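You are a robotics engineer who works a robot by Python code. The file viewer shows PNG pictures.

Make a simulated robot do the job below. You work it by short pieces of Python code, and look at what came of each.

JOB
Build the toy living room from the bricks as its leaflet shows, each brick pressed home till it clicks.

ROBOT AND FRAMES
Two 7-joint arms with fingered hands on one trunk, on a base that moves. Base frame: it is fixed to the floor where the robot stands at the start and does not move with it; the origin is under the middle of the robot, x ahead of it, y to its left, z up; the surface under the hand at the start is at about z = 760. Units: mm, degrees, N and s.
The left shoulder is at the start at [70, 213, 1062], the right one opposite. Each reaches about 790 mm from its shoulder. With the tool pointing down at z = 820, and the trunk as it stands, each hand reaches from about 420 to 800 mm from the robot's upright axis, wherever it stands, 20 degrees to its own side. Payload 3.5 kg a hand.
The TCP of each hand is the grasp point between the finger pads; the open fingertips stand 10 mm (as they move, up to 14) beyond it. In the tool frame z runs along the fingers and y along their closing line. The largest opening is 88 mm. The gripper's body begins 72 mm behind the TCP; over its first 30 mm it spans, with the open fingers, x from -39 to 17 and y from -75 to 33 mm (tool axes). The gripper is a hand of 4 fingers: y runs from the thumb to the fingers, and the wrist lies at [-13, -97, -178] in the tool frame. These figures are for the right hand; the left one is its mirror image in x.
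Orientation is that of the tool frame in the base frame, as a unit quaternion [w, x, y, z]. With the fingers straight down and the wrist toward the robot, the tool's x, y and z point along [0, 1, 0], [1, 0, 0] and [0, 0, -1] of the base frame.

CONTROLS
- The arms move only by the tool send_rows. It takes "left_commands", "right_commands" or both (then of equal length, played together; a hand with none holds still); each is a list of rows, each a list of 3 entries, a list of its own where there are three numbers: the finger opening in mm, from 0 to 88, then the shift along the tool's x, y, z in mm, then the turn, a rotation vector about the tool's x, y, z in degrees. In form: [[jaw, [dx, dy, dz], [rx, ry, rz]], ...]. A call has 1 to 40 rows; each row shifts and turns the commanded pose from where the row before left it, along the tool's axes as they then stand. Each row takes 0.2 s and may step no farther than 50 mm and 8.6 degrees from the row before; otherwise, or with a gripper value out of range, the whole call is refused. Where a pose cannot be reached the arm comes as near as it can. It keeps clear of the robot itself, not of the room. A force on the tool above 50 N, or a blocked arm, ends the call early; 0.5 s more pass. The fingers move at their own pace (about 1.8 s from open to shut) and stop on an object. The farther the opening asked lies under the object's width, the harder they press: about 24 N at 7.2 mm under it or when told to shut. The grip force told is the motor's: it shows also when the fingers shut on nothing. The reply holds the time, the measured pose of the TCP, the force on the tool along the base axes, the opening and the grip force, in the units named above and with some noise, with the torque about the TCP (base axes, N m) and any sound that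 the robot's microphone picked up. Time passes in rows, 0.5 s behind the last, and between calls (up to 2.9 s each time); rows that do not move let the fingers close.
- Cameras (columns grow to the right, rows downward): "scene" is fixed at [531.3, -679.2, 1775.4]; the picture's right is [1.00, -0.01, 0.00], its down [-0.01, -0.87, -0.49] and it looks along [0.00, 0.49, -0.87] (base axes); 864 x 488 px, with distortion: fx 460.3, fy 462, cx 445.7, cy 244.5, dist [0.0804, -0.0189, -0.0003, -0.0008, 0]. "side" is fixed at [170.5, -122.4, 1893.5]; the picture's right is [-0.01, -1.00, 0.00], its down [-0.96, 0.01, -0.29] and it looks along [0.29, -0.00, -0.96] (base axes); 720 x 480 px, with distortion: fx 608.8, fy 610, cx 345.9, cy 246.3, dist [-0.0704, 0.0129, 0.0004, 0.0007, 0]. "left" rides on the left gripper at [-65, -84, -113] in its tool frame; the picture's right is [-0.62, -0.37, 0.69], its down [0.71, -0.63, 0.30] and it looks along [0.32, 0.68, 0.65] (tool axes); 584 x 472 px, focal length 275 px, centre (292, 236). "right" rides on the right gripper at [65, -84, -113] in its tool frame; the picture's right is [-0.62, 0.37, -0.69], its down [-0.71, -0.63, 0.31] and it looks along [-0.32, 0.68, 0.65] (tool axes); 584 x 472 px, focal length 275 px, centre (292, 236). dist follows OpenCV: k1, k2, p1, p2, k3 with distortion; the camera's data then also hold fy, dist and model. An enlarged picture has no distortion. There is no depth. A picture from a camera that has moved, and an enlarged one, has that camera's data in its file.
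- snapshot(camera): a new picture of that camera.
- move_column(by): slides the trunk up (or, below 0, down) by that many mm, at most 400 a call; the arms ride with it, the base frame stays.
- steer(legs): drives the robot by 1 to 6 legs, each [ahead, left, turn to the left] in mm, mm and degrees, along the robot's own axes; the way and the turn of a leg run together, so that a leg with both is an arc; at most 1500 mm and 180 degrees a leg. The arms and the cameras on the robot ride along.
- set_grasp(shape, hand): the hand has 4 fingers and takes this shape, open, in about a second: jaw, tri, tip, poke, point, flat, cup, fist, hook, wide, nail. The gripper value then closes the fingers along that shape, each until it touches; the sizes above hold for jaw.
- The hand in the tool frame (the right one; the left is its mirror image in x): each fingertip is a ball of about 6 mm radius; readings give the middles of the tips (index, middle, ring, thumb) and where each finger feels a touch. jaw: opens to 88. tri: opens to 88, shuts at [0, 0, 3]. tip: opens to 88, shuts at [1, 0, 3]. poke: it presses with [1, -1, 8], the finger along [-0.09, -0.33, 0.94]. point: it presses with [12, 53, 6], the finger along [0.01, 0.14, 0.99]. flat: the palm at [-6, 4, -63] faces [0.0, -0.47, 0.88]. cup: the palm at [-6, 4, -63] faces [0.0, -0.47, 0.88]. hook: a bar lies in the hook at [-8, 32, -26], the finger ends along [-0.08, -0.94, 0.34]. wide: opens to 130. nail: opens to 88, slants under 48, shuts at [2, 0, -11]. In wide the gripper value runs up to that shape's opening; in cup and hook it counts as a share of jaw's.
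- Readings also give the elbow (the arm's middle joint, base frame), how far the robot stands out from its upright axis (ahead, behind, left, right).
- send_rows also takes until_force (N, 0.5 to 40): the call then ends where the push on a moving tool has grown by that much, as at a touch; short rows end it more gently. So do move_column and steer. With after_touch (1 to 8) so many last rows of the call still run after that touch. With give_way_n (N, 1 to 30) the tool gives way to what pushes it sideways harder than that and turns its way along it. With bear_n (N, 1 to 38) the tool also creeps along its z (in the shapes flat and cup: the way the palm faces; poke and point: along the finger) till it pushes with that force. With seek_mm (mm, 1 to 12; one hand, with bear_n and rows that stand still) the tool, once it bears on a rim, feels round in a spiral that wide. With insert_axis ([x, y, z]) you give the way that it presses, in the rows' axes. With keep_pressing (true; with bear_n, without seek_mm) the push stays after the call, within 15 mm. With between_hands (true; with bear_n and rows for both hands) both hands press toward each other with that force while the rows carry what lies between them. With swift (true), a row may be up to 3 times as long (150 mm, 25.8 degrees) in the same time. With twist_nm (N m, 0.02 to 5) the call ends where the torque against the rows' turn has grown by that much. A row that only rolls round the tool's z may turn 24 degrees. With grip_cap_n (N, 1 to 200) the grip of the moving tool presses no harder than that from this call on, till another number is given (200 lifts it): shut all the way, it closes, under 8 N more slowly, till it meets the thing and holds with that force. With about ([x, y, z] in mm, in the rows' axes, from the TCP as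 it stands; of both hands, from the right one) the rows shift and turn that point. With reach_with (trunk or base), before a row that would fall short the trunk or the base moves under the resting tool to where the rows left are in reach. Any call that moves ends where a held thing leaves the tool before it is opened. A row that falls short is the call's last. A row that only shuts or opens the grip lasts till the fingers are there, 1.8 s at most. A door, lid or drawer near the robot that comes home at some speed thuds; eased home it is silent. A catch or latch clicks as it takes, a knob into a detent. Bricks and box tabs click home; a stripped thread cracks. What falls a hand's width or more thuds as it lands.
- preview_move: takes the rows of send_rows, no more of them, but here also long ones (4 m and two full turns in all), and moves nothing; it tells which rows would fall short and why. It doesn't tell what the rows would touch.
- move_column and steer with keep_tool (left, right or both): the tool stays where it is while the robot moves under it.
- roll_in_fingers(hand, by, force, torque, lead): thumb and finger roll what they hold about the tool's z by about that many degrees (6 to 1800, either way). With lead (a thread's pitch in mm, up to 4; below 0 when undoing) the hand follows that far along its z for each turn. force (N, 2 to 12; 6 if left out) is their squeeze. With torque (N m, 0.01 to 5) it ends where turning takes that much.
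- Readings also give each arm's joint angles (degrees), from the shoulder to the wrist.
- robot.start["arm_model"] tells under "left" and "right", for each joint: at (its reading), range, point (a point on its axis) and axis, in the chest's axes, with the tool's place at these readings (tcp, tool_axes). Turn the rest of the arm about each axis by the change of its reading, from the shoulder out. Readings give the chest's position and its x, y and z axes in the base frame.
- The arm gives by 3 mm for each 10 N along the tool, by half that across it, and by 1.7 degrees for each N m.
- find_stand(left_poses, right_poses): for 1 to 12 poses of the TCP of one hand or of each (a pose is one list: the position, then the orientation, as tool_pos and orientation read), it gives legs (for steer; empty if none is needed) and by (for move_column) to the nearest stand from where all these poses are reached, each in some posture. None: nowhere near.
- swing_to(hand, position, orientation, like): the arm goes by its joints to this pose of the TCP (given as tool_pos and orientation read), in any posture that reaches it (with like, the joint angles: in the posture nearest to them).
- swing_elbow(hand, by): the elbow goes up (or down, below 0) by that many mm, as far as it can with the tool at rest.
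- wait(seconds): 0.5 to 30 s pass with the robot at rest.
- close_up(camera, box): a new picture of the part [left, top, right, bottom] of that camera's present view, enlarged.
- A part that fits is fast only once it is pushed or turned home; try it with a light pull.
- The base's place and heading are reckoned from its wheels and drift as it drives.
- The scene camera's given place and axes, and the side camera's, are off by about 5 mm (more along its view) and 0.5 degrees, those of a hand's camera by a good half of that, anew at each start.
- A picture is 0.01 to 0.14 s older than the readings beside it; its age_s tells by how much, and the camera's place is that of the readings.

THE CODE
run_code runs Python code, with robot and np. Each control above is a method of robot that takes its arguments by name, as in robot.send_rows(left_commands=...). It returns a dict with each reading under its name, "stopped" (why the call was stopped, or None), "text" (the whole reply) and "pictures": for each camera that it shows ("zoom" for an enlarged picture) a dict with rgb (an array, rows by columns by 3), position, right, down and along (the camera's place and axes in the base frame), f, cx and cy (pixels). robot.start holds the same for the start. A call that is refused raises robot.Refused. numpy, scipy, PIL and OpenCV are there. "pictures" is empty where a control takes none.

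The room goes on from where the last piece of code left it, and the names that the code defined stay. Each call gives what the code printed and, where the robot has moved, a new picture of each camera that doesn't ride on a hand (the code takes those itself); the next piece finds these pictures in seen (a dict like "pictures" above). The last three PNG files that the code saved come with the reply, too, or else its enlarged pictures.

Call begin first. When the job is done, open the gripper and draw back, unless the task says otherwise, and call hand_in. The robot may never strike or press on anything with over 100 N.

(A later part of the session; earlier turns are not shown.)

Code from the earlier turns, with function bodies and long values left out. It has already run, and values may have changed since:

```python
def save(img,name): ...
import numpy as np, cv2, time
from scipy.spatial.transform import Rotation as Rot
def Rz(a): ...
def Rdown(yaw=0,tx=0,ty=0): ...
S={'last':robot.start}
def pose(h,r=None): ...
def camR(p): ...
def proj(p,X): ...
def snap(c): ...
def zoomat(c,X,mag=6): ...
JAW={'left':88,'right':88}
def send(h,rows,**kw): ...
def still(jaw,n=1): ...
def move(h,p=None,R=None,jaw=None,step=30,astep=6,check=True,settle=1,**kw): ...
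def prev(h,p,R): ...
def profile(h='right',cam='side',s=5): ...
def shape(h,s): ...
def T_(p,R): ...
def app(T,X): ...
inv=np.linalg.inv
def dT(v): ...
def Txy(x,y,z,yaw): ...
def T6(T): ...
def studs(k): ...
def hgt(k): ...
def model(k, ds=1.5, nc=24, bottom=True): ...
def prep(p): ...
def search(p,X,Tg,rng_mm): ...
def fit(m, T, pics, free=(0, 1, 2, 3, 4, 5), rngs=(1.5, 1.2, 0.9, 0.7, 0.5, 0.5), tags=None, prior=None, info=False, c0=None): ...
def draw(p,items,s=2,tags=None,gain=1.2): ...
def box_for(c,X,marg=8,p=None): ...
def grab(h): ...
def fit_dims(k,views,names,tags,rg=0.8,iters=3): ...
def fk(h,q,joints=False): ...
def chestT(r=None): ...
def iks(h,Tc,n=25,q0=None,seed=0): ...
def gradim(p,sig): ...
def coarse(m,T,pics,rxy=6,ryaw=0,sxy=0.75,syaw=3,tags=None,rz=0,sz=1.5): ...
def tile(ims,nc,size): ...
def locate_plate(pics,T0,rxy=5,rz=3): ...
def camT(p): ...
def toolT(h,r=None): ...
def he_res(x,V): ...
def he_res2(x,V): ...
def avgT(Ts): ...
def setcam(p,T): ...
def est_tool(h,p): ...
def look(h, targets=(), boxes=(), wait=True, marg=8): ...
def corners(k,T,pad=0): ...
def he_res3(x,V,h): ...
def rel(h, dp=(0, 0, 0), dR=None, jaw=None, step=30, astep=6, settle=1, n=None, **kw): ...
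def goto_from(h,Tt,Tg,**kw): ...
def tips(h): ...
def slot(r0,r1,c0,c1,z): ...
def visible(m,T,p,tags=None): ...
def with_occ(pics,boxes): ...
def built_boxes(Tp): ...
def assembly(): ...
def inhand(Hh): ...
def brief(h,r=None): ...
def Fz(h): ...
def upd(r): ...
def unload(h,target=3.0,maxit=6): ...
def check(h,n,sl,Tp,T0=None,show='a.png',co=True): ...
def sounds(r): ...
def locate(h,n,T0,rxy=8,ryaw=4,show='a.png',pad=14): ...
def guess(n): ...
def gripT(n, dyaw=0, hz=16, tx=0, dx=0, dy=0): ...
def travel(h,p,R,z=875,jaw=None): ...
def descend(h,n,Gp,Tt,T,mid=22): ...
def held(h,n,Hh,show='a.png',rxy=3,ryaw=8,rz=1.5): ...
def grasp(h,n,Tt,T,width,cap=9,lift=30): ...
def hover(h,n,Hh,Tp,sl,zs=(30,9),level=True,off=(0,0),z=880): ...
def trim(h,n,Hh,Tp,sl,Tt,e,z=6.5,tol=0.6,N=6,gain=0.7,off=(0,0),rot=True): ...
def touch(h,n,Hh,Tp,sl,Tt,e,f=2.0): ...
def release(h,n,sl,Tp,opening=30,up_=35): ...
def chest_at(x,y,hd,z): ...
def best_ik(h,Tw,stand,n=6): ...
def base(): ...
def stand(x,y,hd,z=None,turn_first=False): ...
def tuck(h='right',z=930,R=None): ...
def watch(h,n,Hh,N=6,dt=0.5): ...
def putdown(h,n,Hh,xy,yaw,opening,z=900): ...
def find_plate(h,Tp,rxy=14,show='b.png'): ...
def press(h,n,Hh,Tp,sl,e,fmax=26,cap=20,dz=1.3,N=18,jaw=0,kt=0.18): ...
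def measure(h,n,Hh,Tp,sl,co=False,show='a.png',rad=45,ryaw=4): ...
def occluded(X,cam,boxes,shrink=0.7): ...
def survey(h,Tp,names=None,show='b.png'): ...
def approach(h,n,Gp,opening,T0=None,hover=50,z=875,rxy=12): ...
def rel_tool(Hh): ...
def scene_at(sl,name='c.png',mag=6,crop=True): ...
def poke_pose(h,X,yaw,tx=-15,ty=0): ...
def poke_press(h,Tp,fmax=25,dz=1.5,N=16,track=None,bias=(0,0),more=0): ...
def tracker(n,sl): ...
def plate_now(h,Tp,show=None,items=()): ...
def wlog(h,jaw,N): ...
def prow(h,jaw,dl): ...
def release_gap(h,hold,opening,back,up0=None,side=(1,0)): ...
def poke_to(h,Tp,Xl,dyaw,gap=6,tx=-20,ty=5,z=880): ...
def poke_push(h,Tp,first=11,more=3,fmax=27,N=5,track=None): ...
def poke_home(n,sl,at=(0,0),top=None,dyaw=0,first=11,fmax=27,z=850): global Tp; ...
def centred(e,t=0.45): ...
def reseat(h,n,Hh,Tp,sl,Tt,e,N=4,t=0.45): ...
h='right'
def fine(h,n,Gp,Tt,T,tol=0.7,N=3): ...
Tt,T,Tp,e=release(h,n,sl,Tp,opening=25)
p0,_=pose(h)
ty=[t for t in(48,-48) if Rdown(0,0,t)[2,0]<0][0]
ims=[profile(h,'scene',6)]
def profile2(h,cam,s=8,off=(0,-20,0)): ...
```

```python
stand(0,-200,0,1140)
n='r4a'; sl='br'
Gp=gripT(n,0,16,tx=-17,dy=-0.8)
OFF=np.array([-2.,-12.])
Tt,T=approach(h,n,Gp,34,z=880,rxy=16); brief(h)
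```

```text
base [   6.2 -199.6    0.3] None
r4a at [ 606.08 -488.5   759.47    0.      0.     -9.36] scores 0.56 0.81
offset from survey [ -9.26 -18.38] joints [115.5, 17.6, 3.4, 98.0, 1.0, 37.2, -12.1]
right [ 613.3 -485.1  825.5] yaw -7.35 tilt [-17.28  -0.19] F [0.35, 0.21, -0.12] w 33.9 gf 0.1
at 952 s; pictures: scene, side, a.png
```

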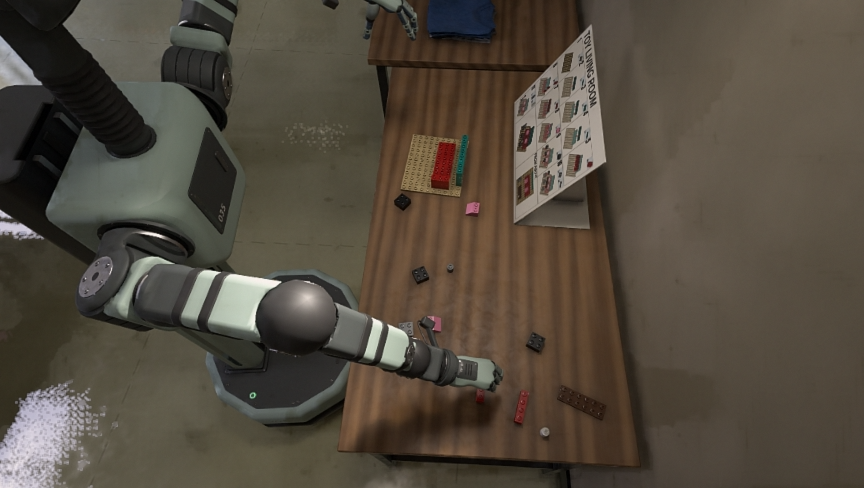

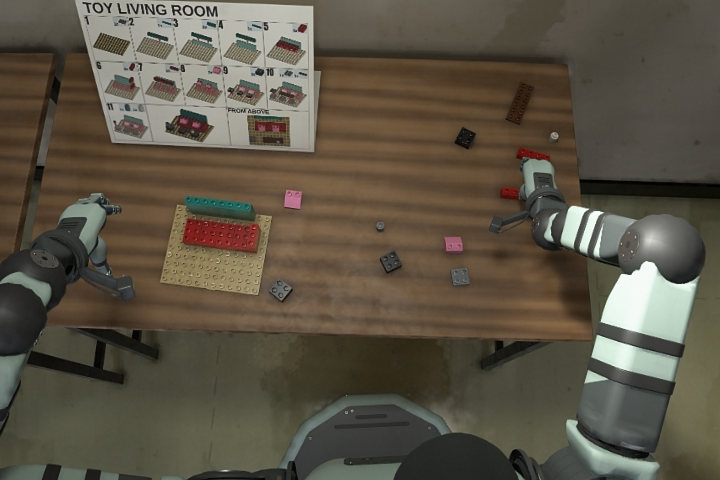

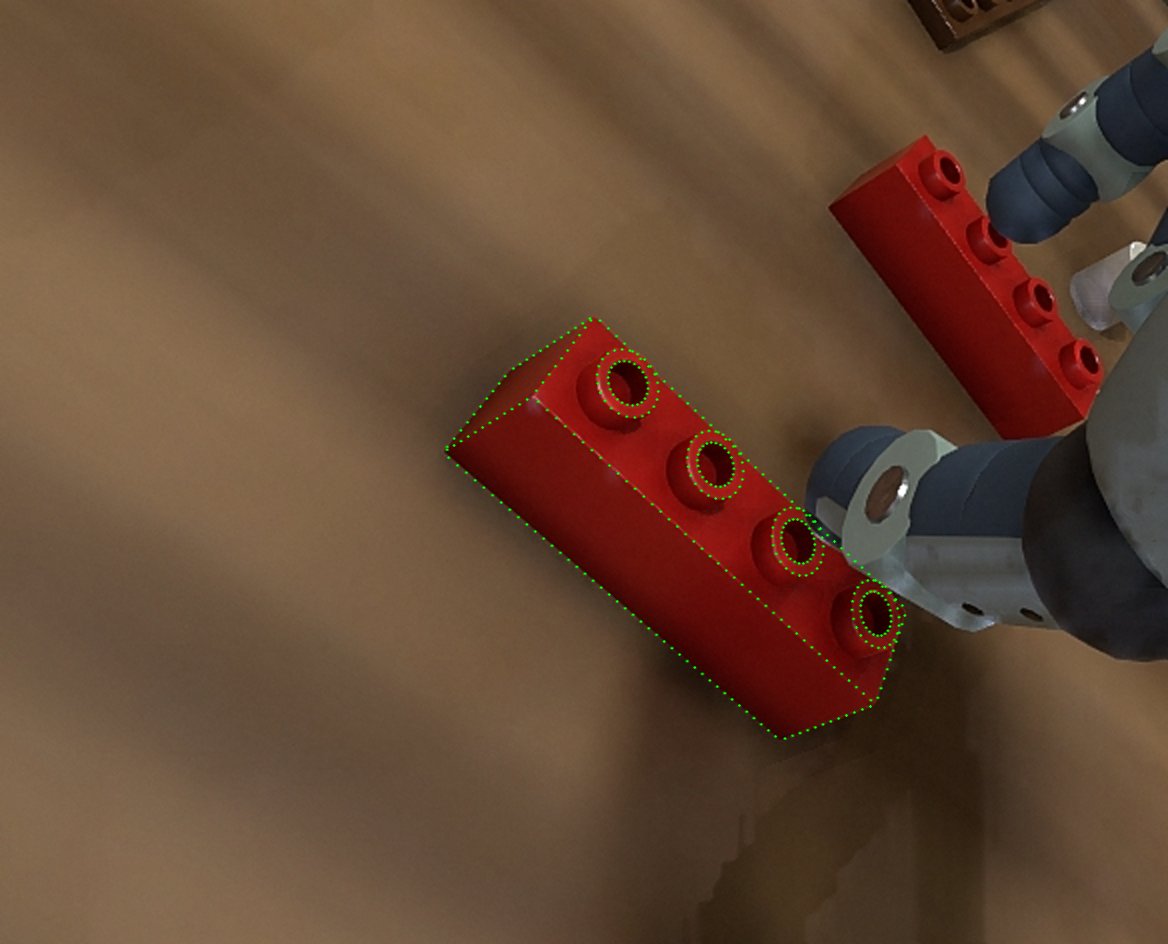

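```python
OFF=np.array([-9.,-18.])
def lean_pick(n,Tt,T,tx=-17,hz=16):
    send(h,still(23,3))
    Gp=gripT(n,0,hz+2,tx=tx,dy=-0.8)
    Tt,T=descend(h,n,Gp,Tt,T); Tt,T=fine(h,n,Gp,Tt,T,tol=0.7)
    send(h,still(18,3)); tips(h)
    er=(inv(T)@Tt)[2,3]-hz
    rel(h,[0,0,-er],step=1,settle=2); brief(h)
    Tt,T,s=locate(h,n,T,rxy=3,ryaw=2); print('tool in brick',(inv(T)@Tt)[:3,3])
    Hh=grasp(h,n,Tt,T,16,cap=8); rel_tool(Hh); tips(h)
    print('tips in brick',app(inv(Hh),np.array(S['last'][h+'_fingertips'])[[0,3]]))
    return Hh
Hh=lean_pick(n,Tt,T)
```

```text
r4a at [ 607.32 -487.74  759.05    0.      0.     -9.46] scores 0.33 0.60
right [ 605.9 -487.2  778.4] yaw -9.34 tilt [-16.98  -0.08] F [0.2, -0.1, -0.2] w 21.9 gf 0.0  
r4a at [ 605.9  -487.81  759.59    0.      0.     -9.68] scores 0.33 0.57
grip error (brick frame) [0.59 0.05 0.27]
  tips [[0.7, 14.6, 3.1], [-6.9, -2.6, -38.4], [-20.5, -7.2, -46.0], [-0.8, -16.5, 2.9]] []
right [ 606.4 -487.8  776.1] yaw -9.51 tilt [-17.14  -0.04] F [0.22, -0.13, 0.06] w 16.8 gf 0.0  
r4a at [ 607.48 -488.41  759.2     0.      0.    -10.33] scores 0.33 0.59
tool in brick [-1.22  0.17 16.27]
right [ 606.3 -487.8  776.1] yaw -9.51 tilt [-17.14  -0.04] F [-0.22, -0.05, 0.29] w 11.4 gf 7.8  
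  tips [[0.8, 10.8, 3.1], [-7.0, -2.9, -49.2], [-20.7, -4.4, -54.3], [0.5, -11.9, 3.3]] ['right_touch: [[0.9, 8.4, 3.1], -, -, [-0.2, -8.2, 3.0]]']
held [ 608.85 -487.9   760.09   -0.18   -6.01   -8.05] score 0.61 tool in brick [-0.85 -0.57 15.7 ]
right [ 605.8 -486.3  805.4] yaw -9.51 tilt [-17.14  -0.04] F [0.3, -0.6, -1.1] w 11.0 gf 7.7  
held [ 608.76 -486.76  789.8     0.36   -6.74   -8.62] score 0.61 tool in brick [-0.86 -0.65 15.81]
tool in brick [-0.86 -0.65 15.81] lean [-10.34  -0.64   0.87]
  tips [[0.8, 10.8, 3.1], [-7.0, -0.7, -50.6], [-20.7, -4.4, -54.3], [0.8, -12.2, 3.5]] ['right_touch: [[1.7, 7.4, 2.9], -, -, [1.4, -8.3, 3.2]]']
tips in brick [[ 10.33  -0.04  14.69]
 [-12.22   0.28  10.17]]
at 966 s; pictures: scene, side, a.png
```

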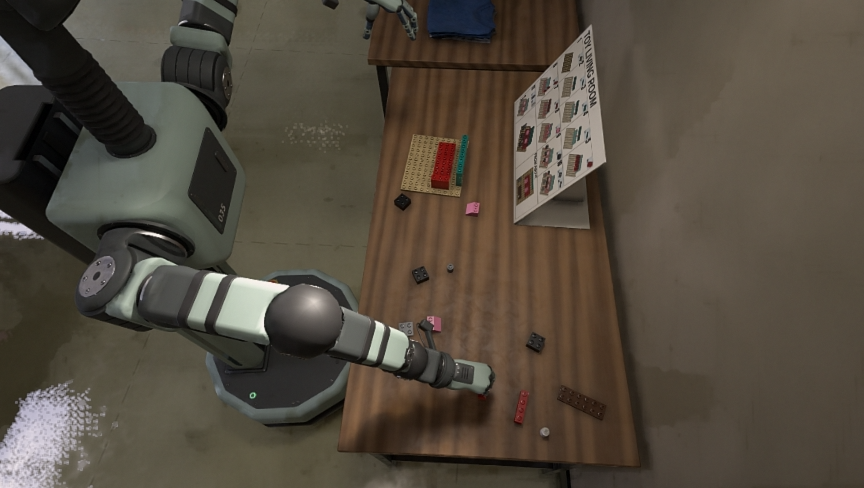

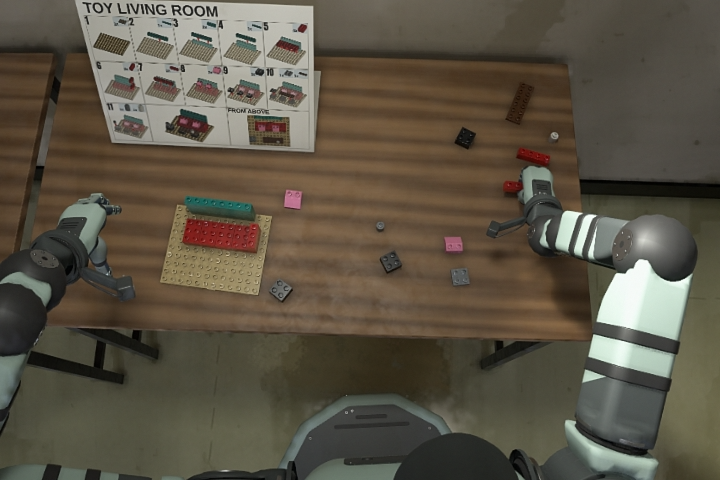

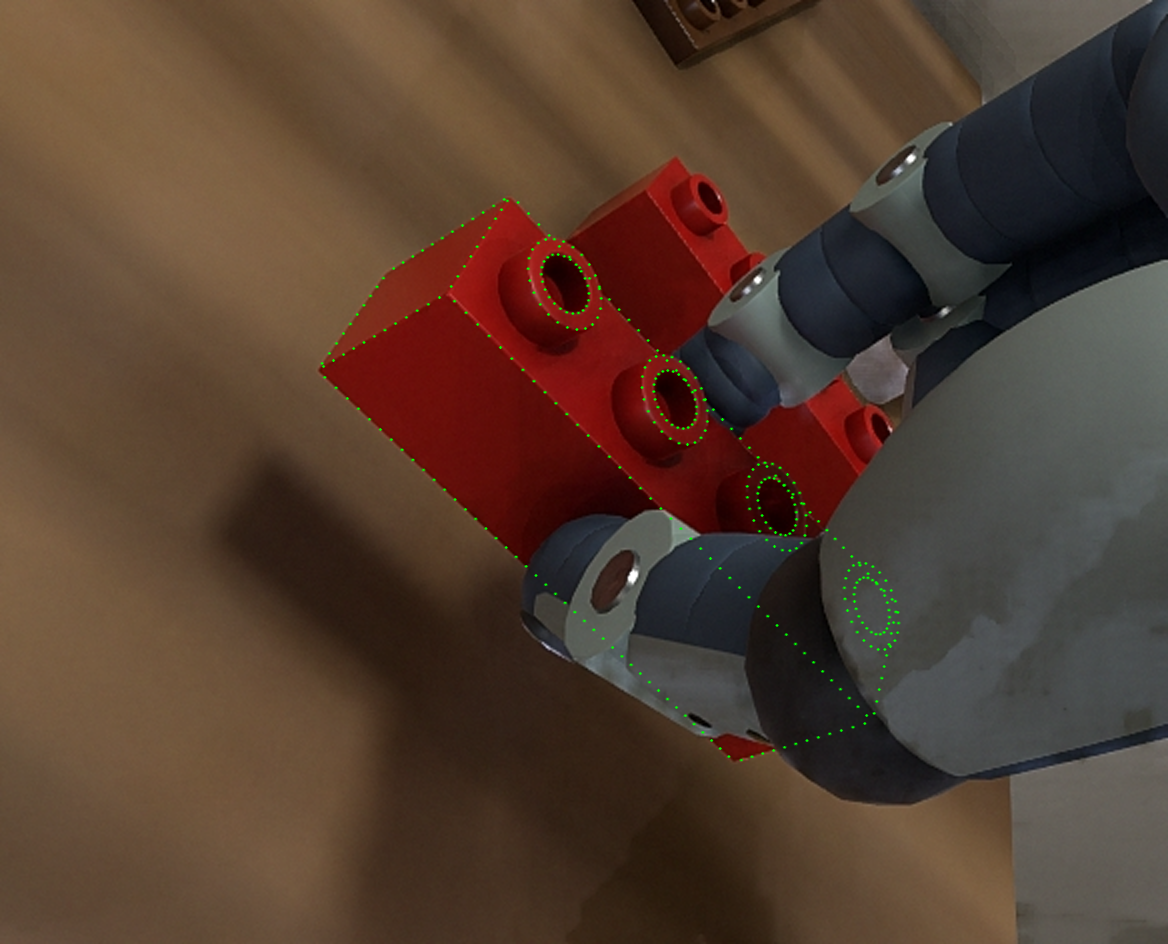

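```python
p0,R=pose(h); move(h,[p0[0],p0[1],890]); move(h,[505,-370,900],Rdown(-9,-11))
stand(0,228,0,1140)
move(h,[500,60,900],Rdown(-9,-11)); brief(h)
Hh=held(h,n,Hh); rel_tool(Hh)
Tp=find_plate('right',Tp)
print(S['last']['right_joint angles'])
```

```text
base [ -4.7 224.8  -0.1] None
right [499.6  58.8 899.3] yaw -8.96 tilt [-10.9    0.04] F [-0.4, -0.4, -0.9] w 12.4 gf 7.8  
held [500.89  59.78 884.27   0.26  -0.97  -7.77] score 0.59 tool in brick [-0.76 -0.74 15.56]
tool in brick [-0.76 -0.74 15.56] lean [-9.91 -0.31  1.16]
plate [520.29  98.87 759.42   0.03   0.06 -10.21] moved [ 4.33 -7.1  -0.55] 0.52 0.66
[134.9, 1.4, 20.8, 126.6, 33.8, 34.8, 24.4]
at 974 s; pictures: scene, side, a.png, b.png
```

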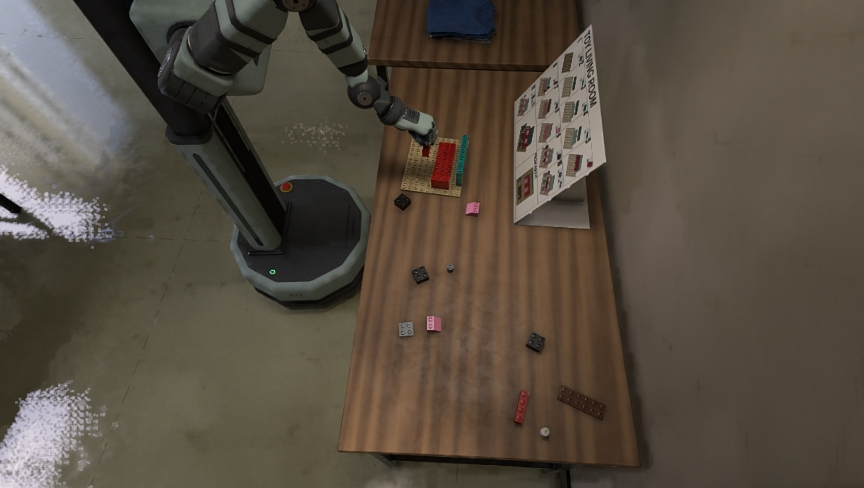

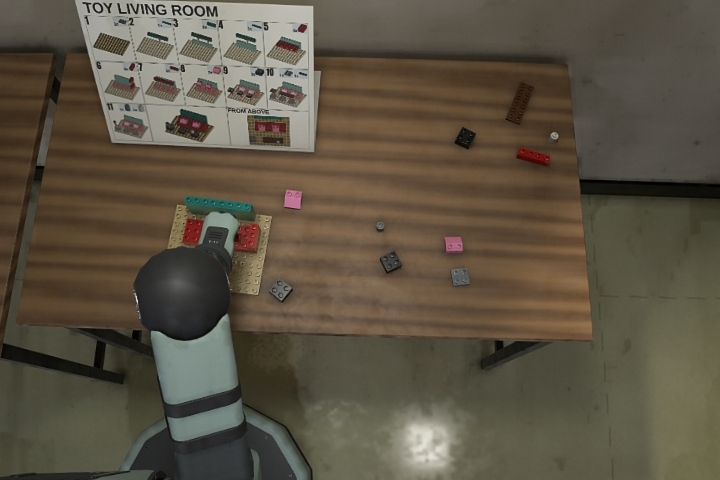

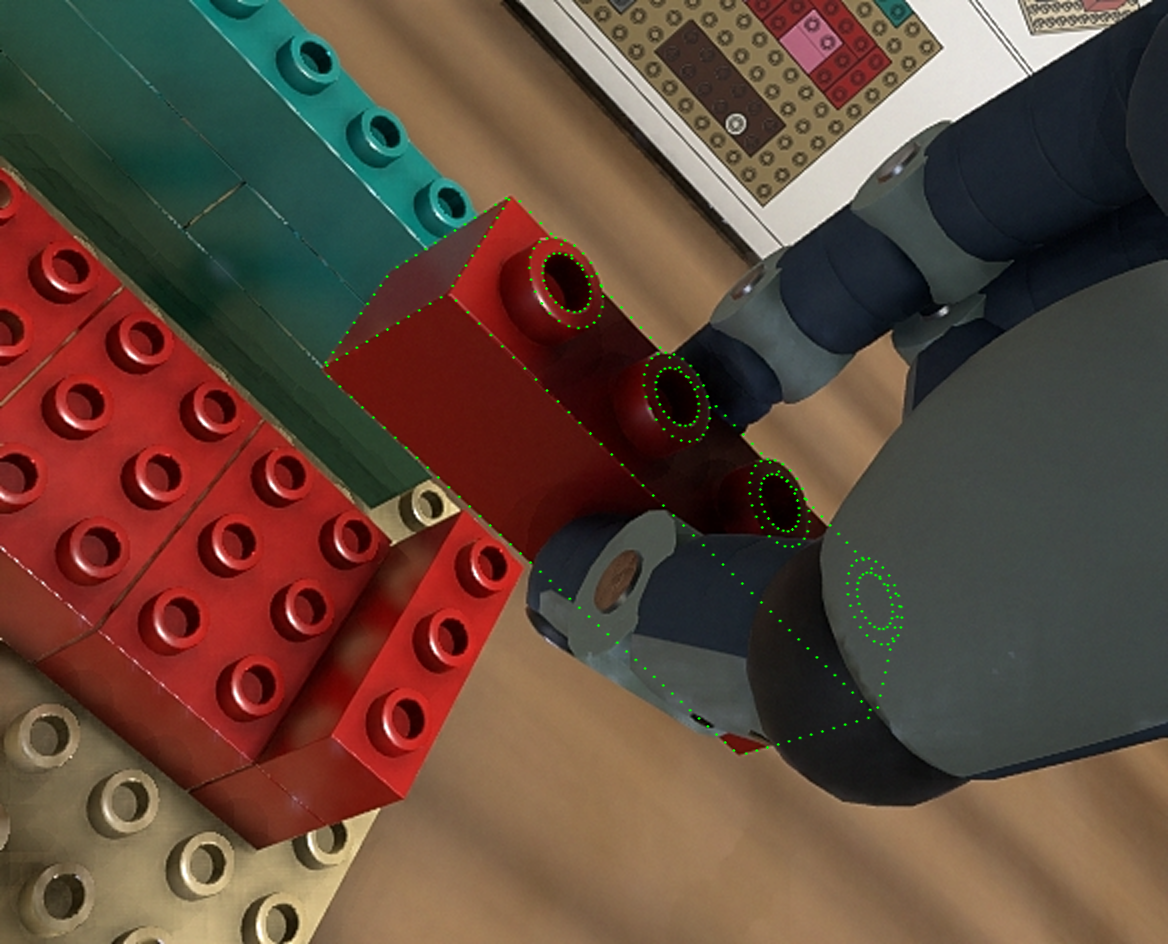

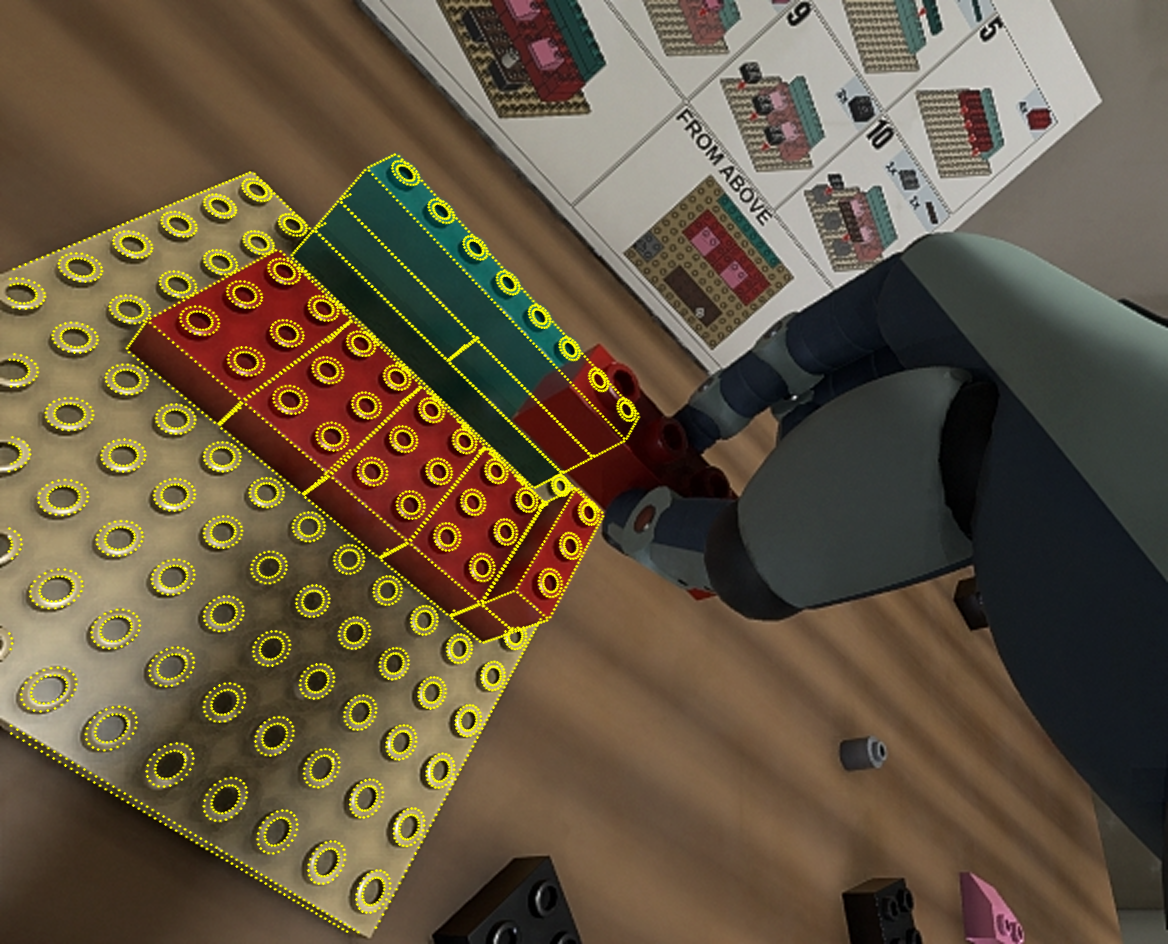

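```python
Tt,Hh,Tp,e=hover(h,n,Hh,Tp,sl,zs=(50,28,9),off=(-6,4.5),z=890)
tips(h); rel_tool(Hh)
scene_at(sl)
```

```text
brick in slot [-5.24  3.93 49.26  1.48 -0.65 -1.01] scores 0.59 0.75 plate [520.09  98.79 759.1  -10.26]
right [549.8  64.7 828.6] yaw -10.00 tilt [-9.06 -1.16] F [0.7, 0.0, 1.0] w 11.8 gf 8.0  
brick in slot [-4.52  4.23 27.4   0.19  0.02 -0.11] scores 0.60 0.72 plate [520.2   98.7  759.46 -10.22]
right [548.1  66.2 809.3] yaw -9.96 tilt [-8.94 -1.66] F [-0.4, 0.2, -0.4] w 12.2 gf 8.1  
brick in slot [-5.84  4.6   9.45 -0.12  0.63 -0.99] scores 0.60 0.72 plate [520.59  99.45 758.78 -10.26]
  tips [[1.3, 11.6, 3.3], [-7.0, -0.7, -50.6], [-20.7, -4.4, -54.3], [1.2, -11.6, 1.7]] ['right_touch: [[0.6, 7.9, 3.0], -, -, [1.1, -8.1, 3.4]]']
tool in brick [-0.93 -1.07 15.52] lean [-9.64 -1.51 -1.07]
at 980 s; pictures: scene, side, a.png, c.png
```

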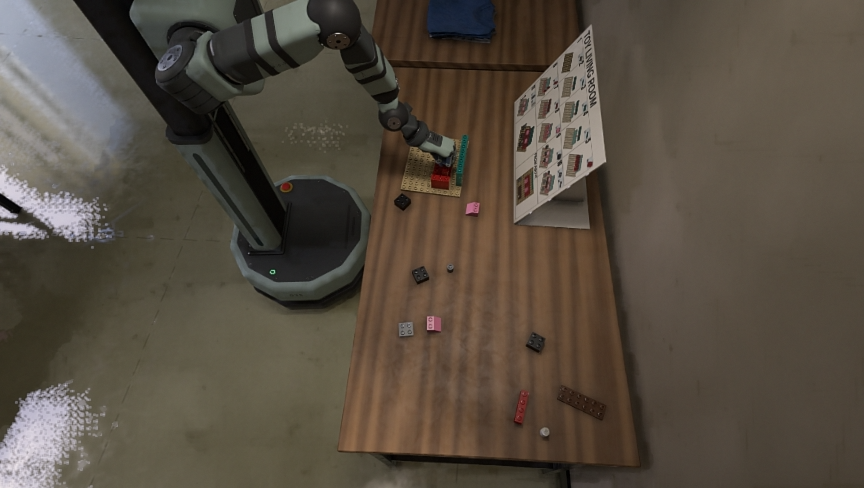

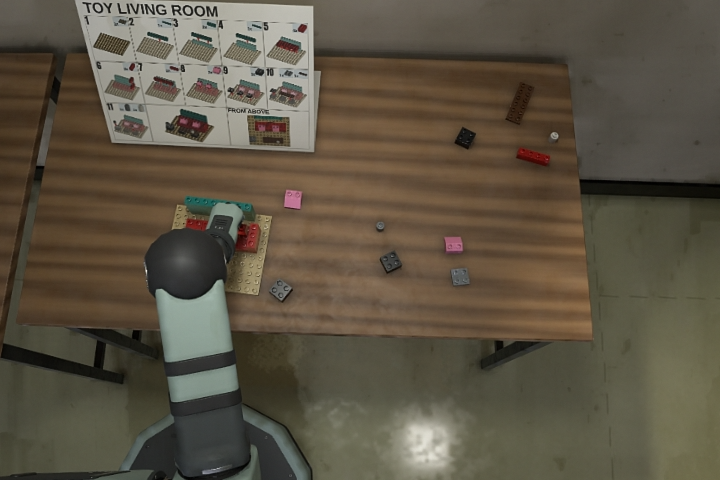

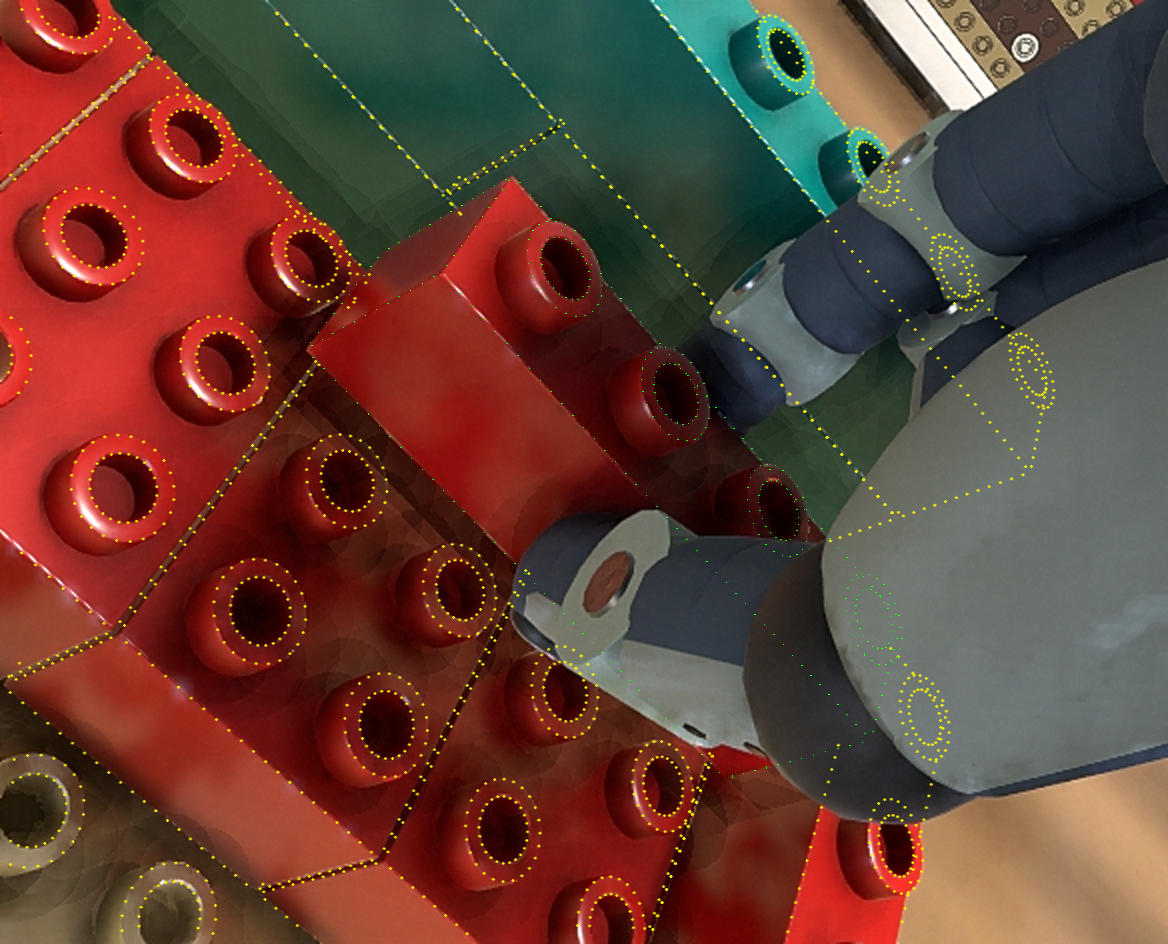

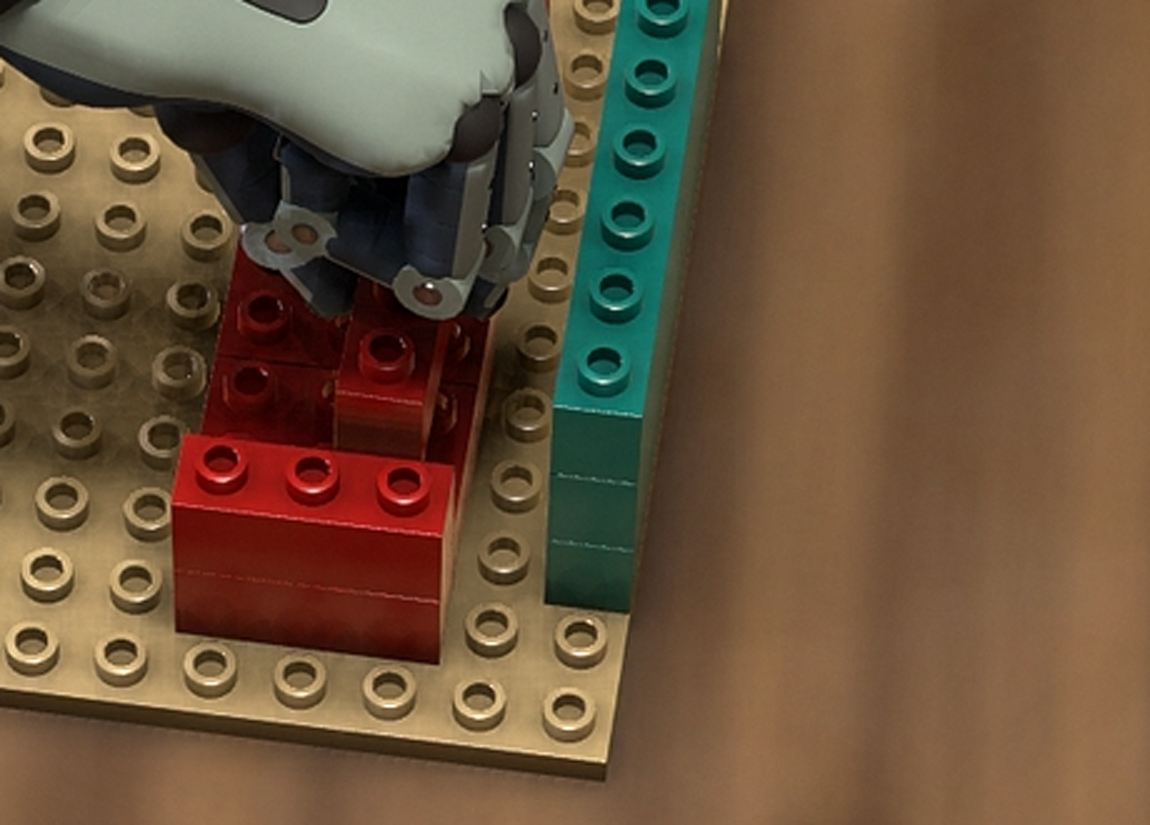

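```python
def Rpl(ax,deg): return Rot.from_rotvec(Tp[:3,ax]*deg,degrees=True).as_matrix()
rel(h,Tp[:3,:3]@np.array([0,0,0]),Rpl(1,-3.0)@Rz(0.8),settle=2)
Tt,T,Tp,e=measure(h,n,Hh,Tp,sl,co=True); Hh=inv(Tt)@T
Tt,Hh,Tp,e=trim(h,n,Hh,Tp,sl,Tt,e,z=6.5,off=(0,0.3),tol=0.5,gain=0.6,N=7); brief(h); tips(h)
scene_at(sl)
```

```text
brick in slot [-5.07  5.06  8.82 -0.27 -2.19 -0.2 ] scores 0.59 0.73 plate [520.85  98.88 759.47 -10.2 ]
brick in slot [-2.25  1.69  7.2  -0.25 -1.99 -0.33] scores 0.61 0.73 plate [520.68  98.49 759.36 -10.26]
brick in slot [-0.86 -0.06  6.6  -1.2  -2.45  0.23] scores 0.61 0.73 plate [520.3   99.71 759.26 -10.2 ]
brick in slot [ 0.11 -0.15  7.03 -1.2  -2.26  0.12] scores 0.60 0.73 plate [520.45  98.97 759.22 -10.24]
right [552.9  61.8 808.8] yaw -9.10 tilt [-11.96  -1.9 ] F [0.23, 0.04, 0.52] w 11.0 gf 8.0  
  tips [[0.1, 11.7, 3.2], [-7.0, -0.7, -50.6], [-20.7, -4.4, -54.3], [0.1, -12.3, 2.9]] ['right_touch: [[0.7, 7.7, 3.0], -, -, [-0.3, -6.8, 2.6]]']
at 985 s; pictures: scene, side, a.png, c.png
```

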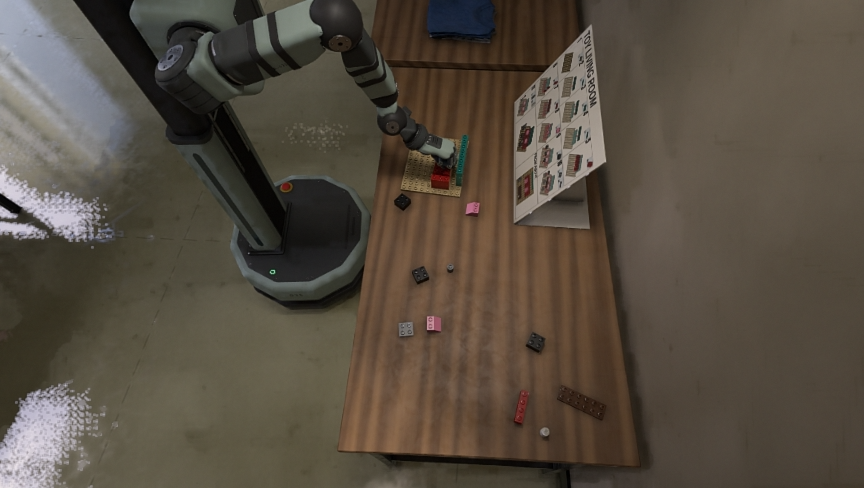

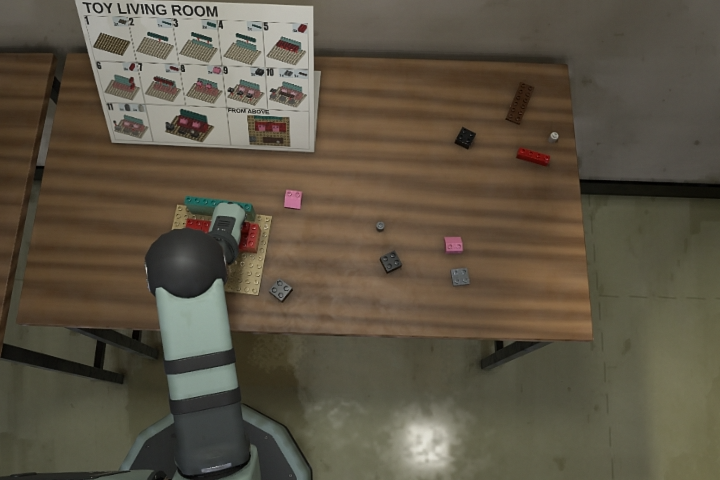

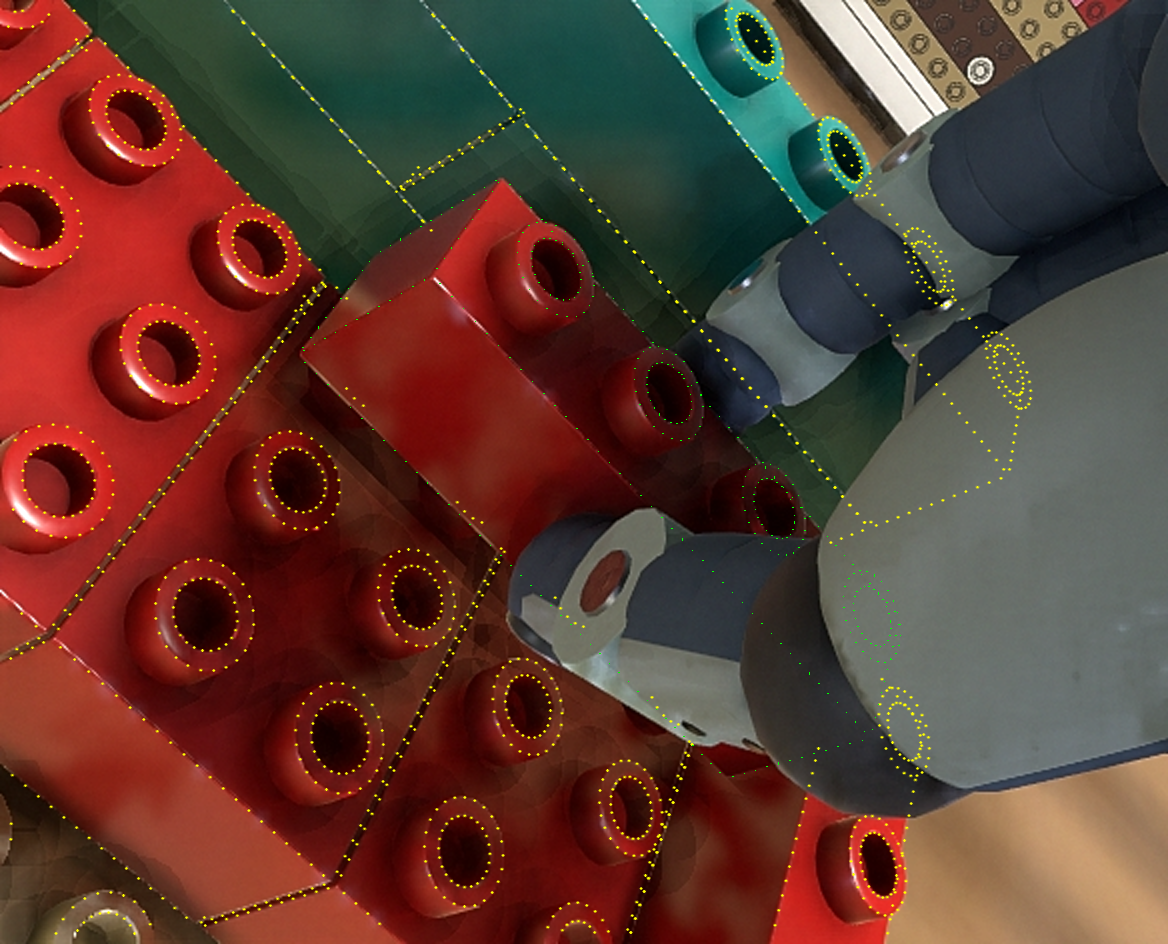

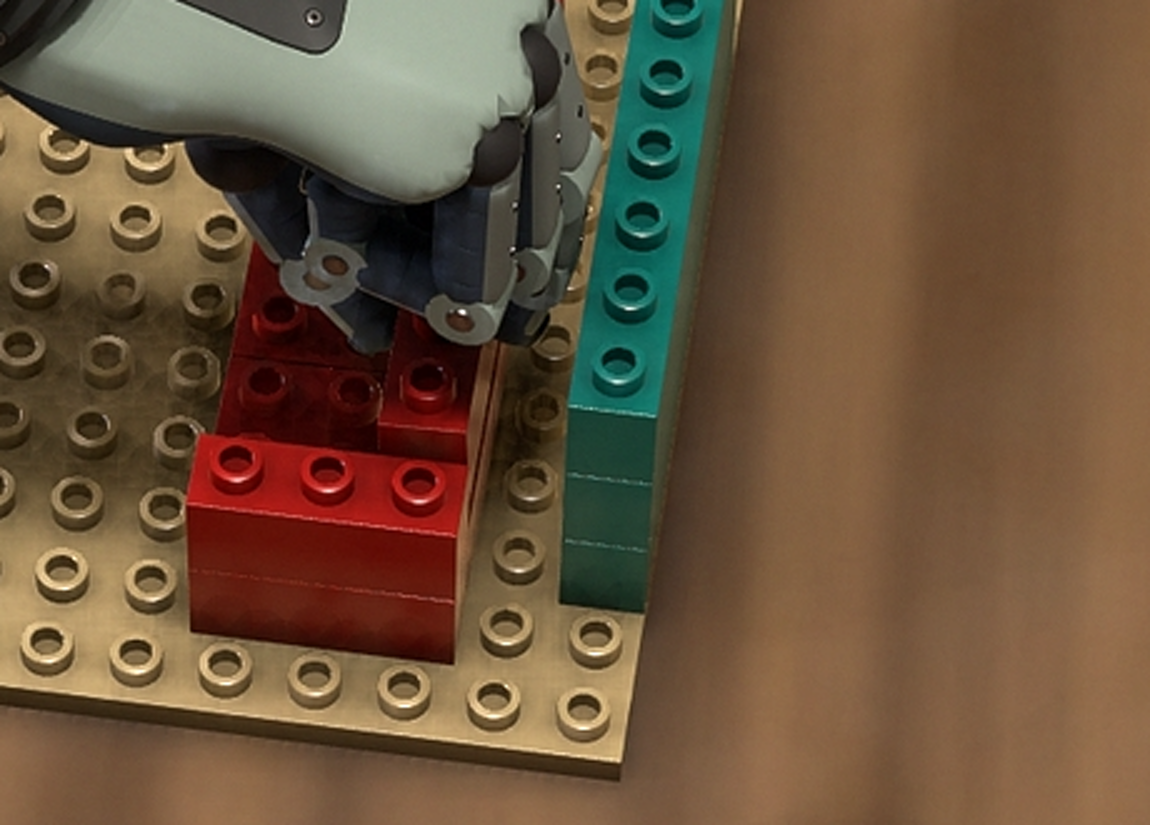

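```python
Tt,Hh,Tp,e=touch(h,n,Hh,Tp,sl,Tt,e); tips(h)
Tt,Hh,Tp,e=reseat(h,n,Hh,Tp,sl,Tt,e); tips(h); print(centred(e)); scene_at(sl)
```

```text
right [552.7  60.9 804.9] yaw -9.10 tilt [-11.96  -1.9 ] F [1.6, -0.3, 0.6] w 11.0 gf 8.0 STOP: stopped in row 11 (right hand): the force on the tool changed by as much as was asked; the 
brick in slot [ 0.05 -0.01  3.33 -0.01 -2.82  0.03] scores 0.59 0.72 plate [520.4   99.28 759.61 -10.28]
  tips [[0.1, 11.7, 3.2], [-7.0, -0.7, -50.6], [-20.7, -4.4, -54.3], [1.2, -12.1, 2.3]] ['right_touch: [[0.0, 9.0, 2.8], -, -, [0.0, -7.5, 3.1]]']
  tips [[0.1, 11.7, 3.2], [-7.0, -0.7, -50.6], [-20.7, -4.4, -54.3], [1.2, -12.1, 2.3]] ['right_touch: [[0.0, 9.0, 2.8], -, -, [0.0, -7.5, 3.1]]']
True
at 988 s; pictures: scene, side, a.png, c.png
```

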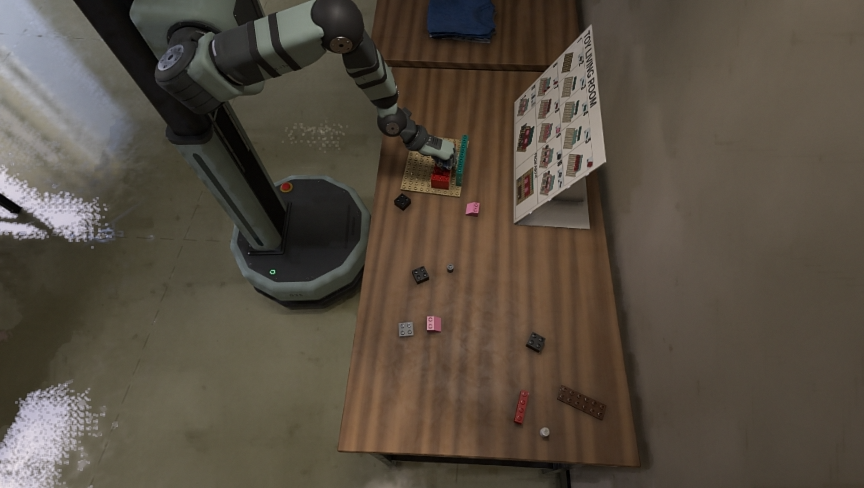

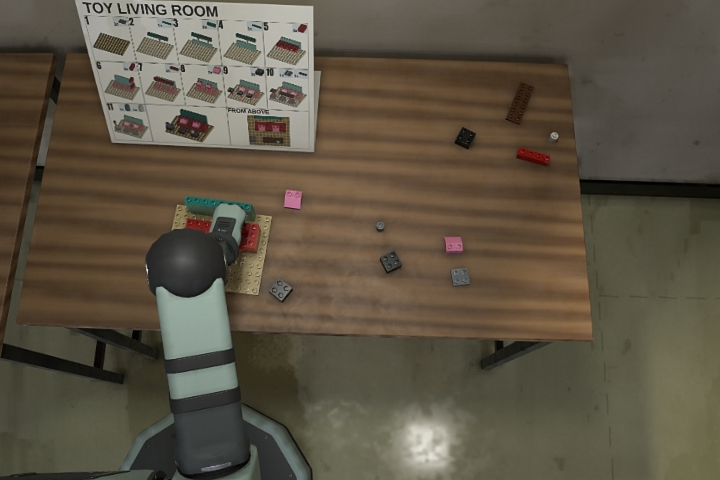

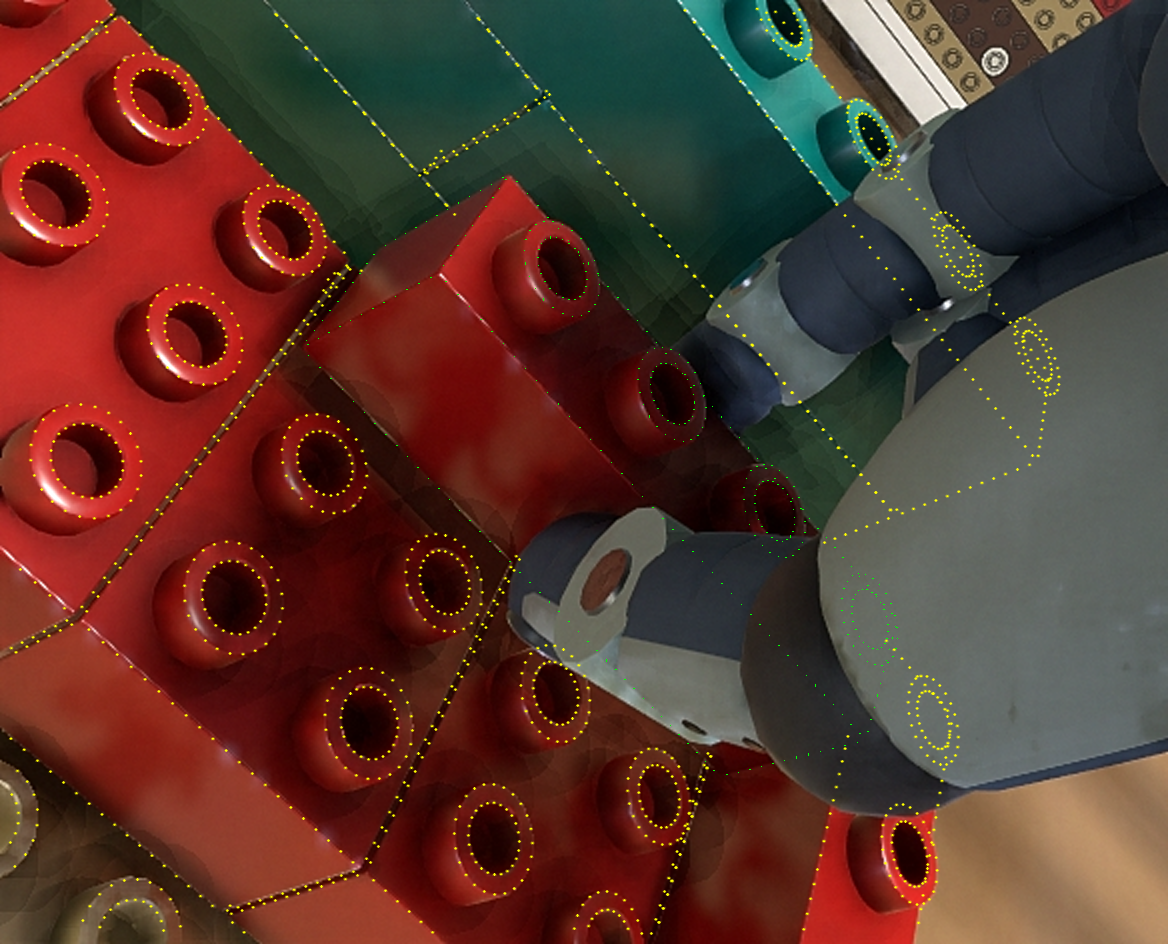

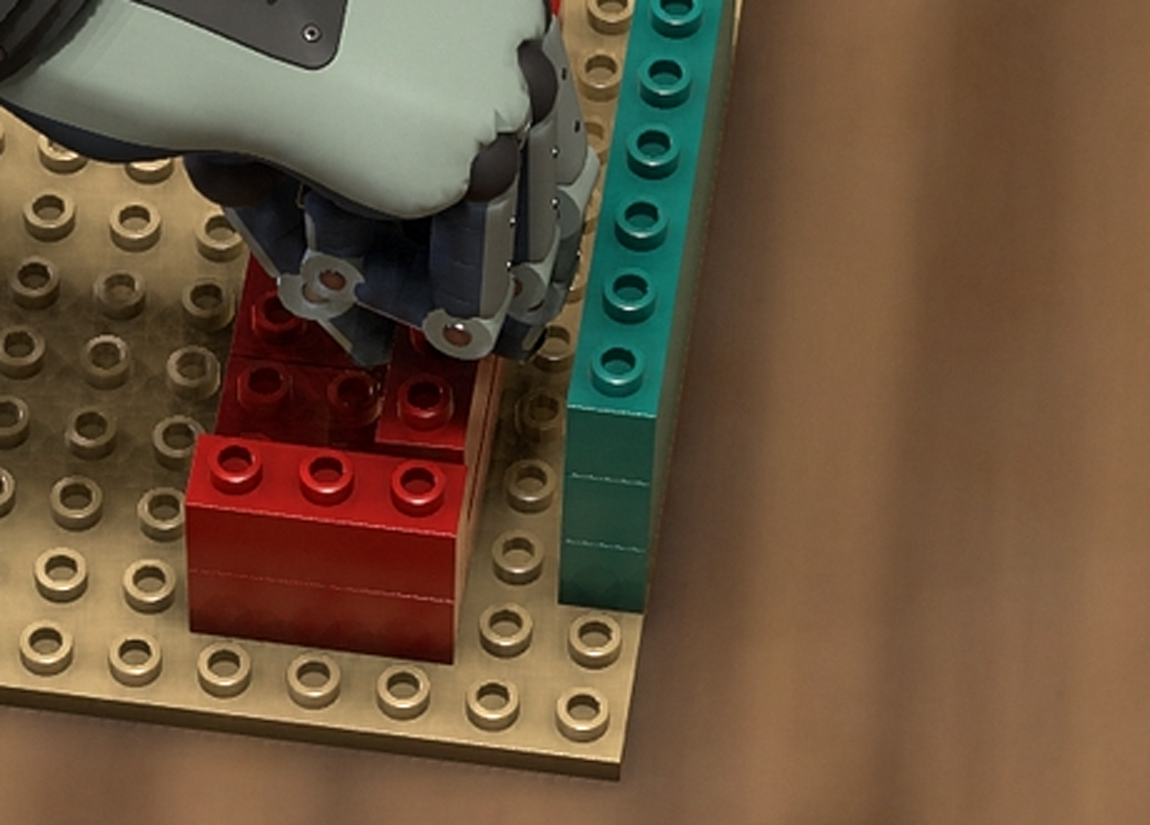

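```python
Tt,Hh,Tp,e,ok=press(h,n,Hh,Tp,sl,e,fmax=6,cap=8,dz=1.1,N=6,kt=0.08,jaw=JAW[h]); print(ok,JAW); tips(h); scene_at(sl)
print('tips in plate',app(inv(Tp)@Tt,np.array(S['last'][h+'_fingertips'])[[0,3]]))
```

```text
right [552.5  61.3 804.5] yaw -9.02 tilt [-12.13  -1.89] F [0.27, 0.07, 1.94] w 11.0 gf 8.2  
brick in slot [ 0.   -0.    3.25  0.1  -2.74 -0.07] scores 0.61 0.72 plate [520.18  99.67 759.55 -10.22]
right [552.5  61.6 804. ] yaw -9.01 tilt [-12.21  -1.97] F [-0.8, -0.17, 4.08] w 12.2 gf 8.2  
brick in slot [-0.21  0.02  3.26 -0.04 -1.11 -0.28] scores 0.62 0.73 plate [520.78  99.97 759.88 -10.16]
right [552.6  61.6 803.8] yaw -9.09 tilt [-12.2   -1.96] F [-0.79, 0.42, 4.58] w 12.3 gf 8.4  
brick in slot [ 0.12 -0.03  3.08 -0.02 -1.12  0.12] scores 0.61 0.72 plate [520.87 100.03 759.91 -10.25]
right [551.9  61.1 802.4] yaw -9.17 tilt [-12.37  -1.94] F [-0.58, 0.2, 6.61] w 12.2 gf 8.3  
brick in slot [-0.17  0.    3.   -0.04 -0.35 -0.29] scores 0.61 0.72 plate [520.31  99.32 759.29 -10.24]
False {'left': 88.0, 'right': 4.0}
  tips [[0.1, 11.7, 3.2], [-7.0, -0.7, -50.6], [-20.7, -4.4, -54.3], [-0.6, -11.1, 2.1]] ['right_touch: [[-0.4, 9.2, 2.6], -, -, [0.3, -7.3, 2.8]]']
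tips in plate [[ 50.38 -31.9   41.93]
 [ 27.87 -32.99  38.22]]
at 994 s; pictures: scene, side, a.png, c.png
```

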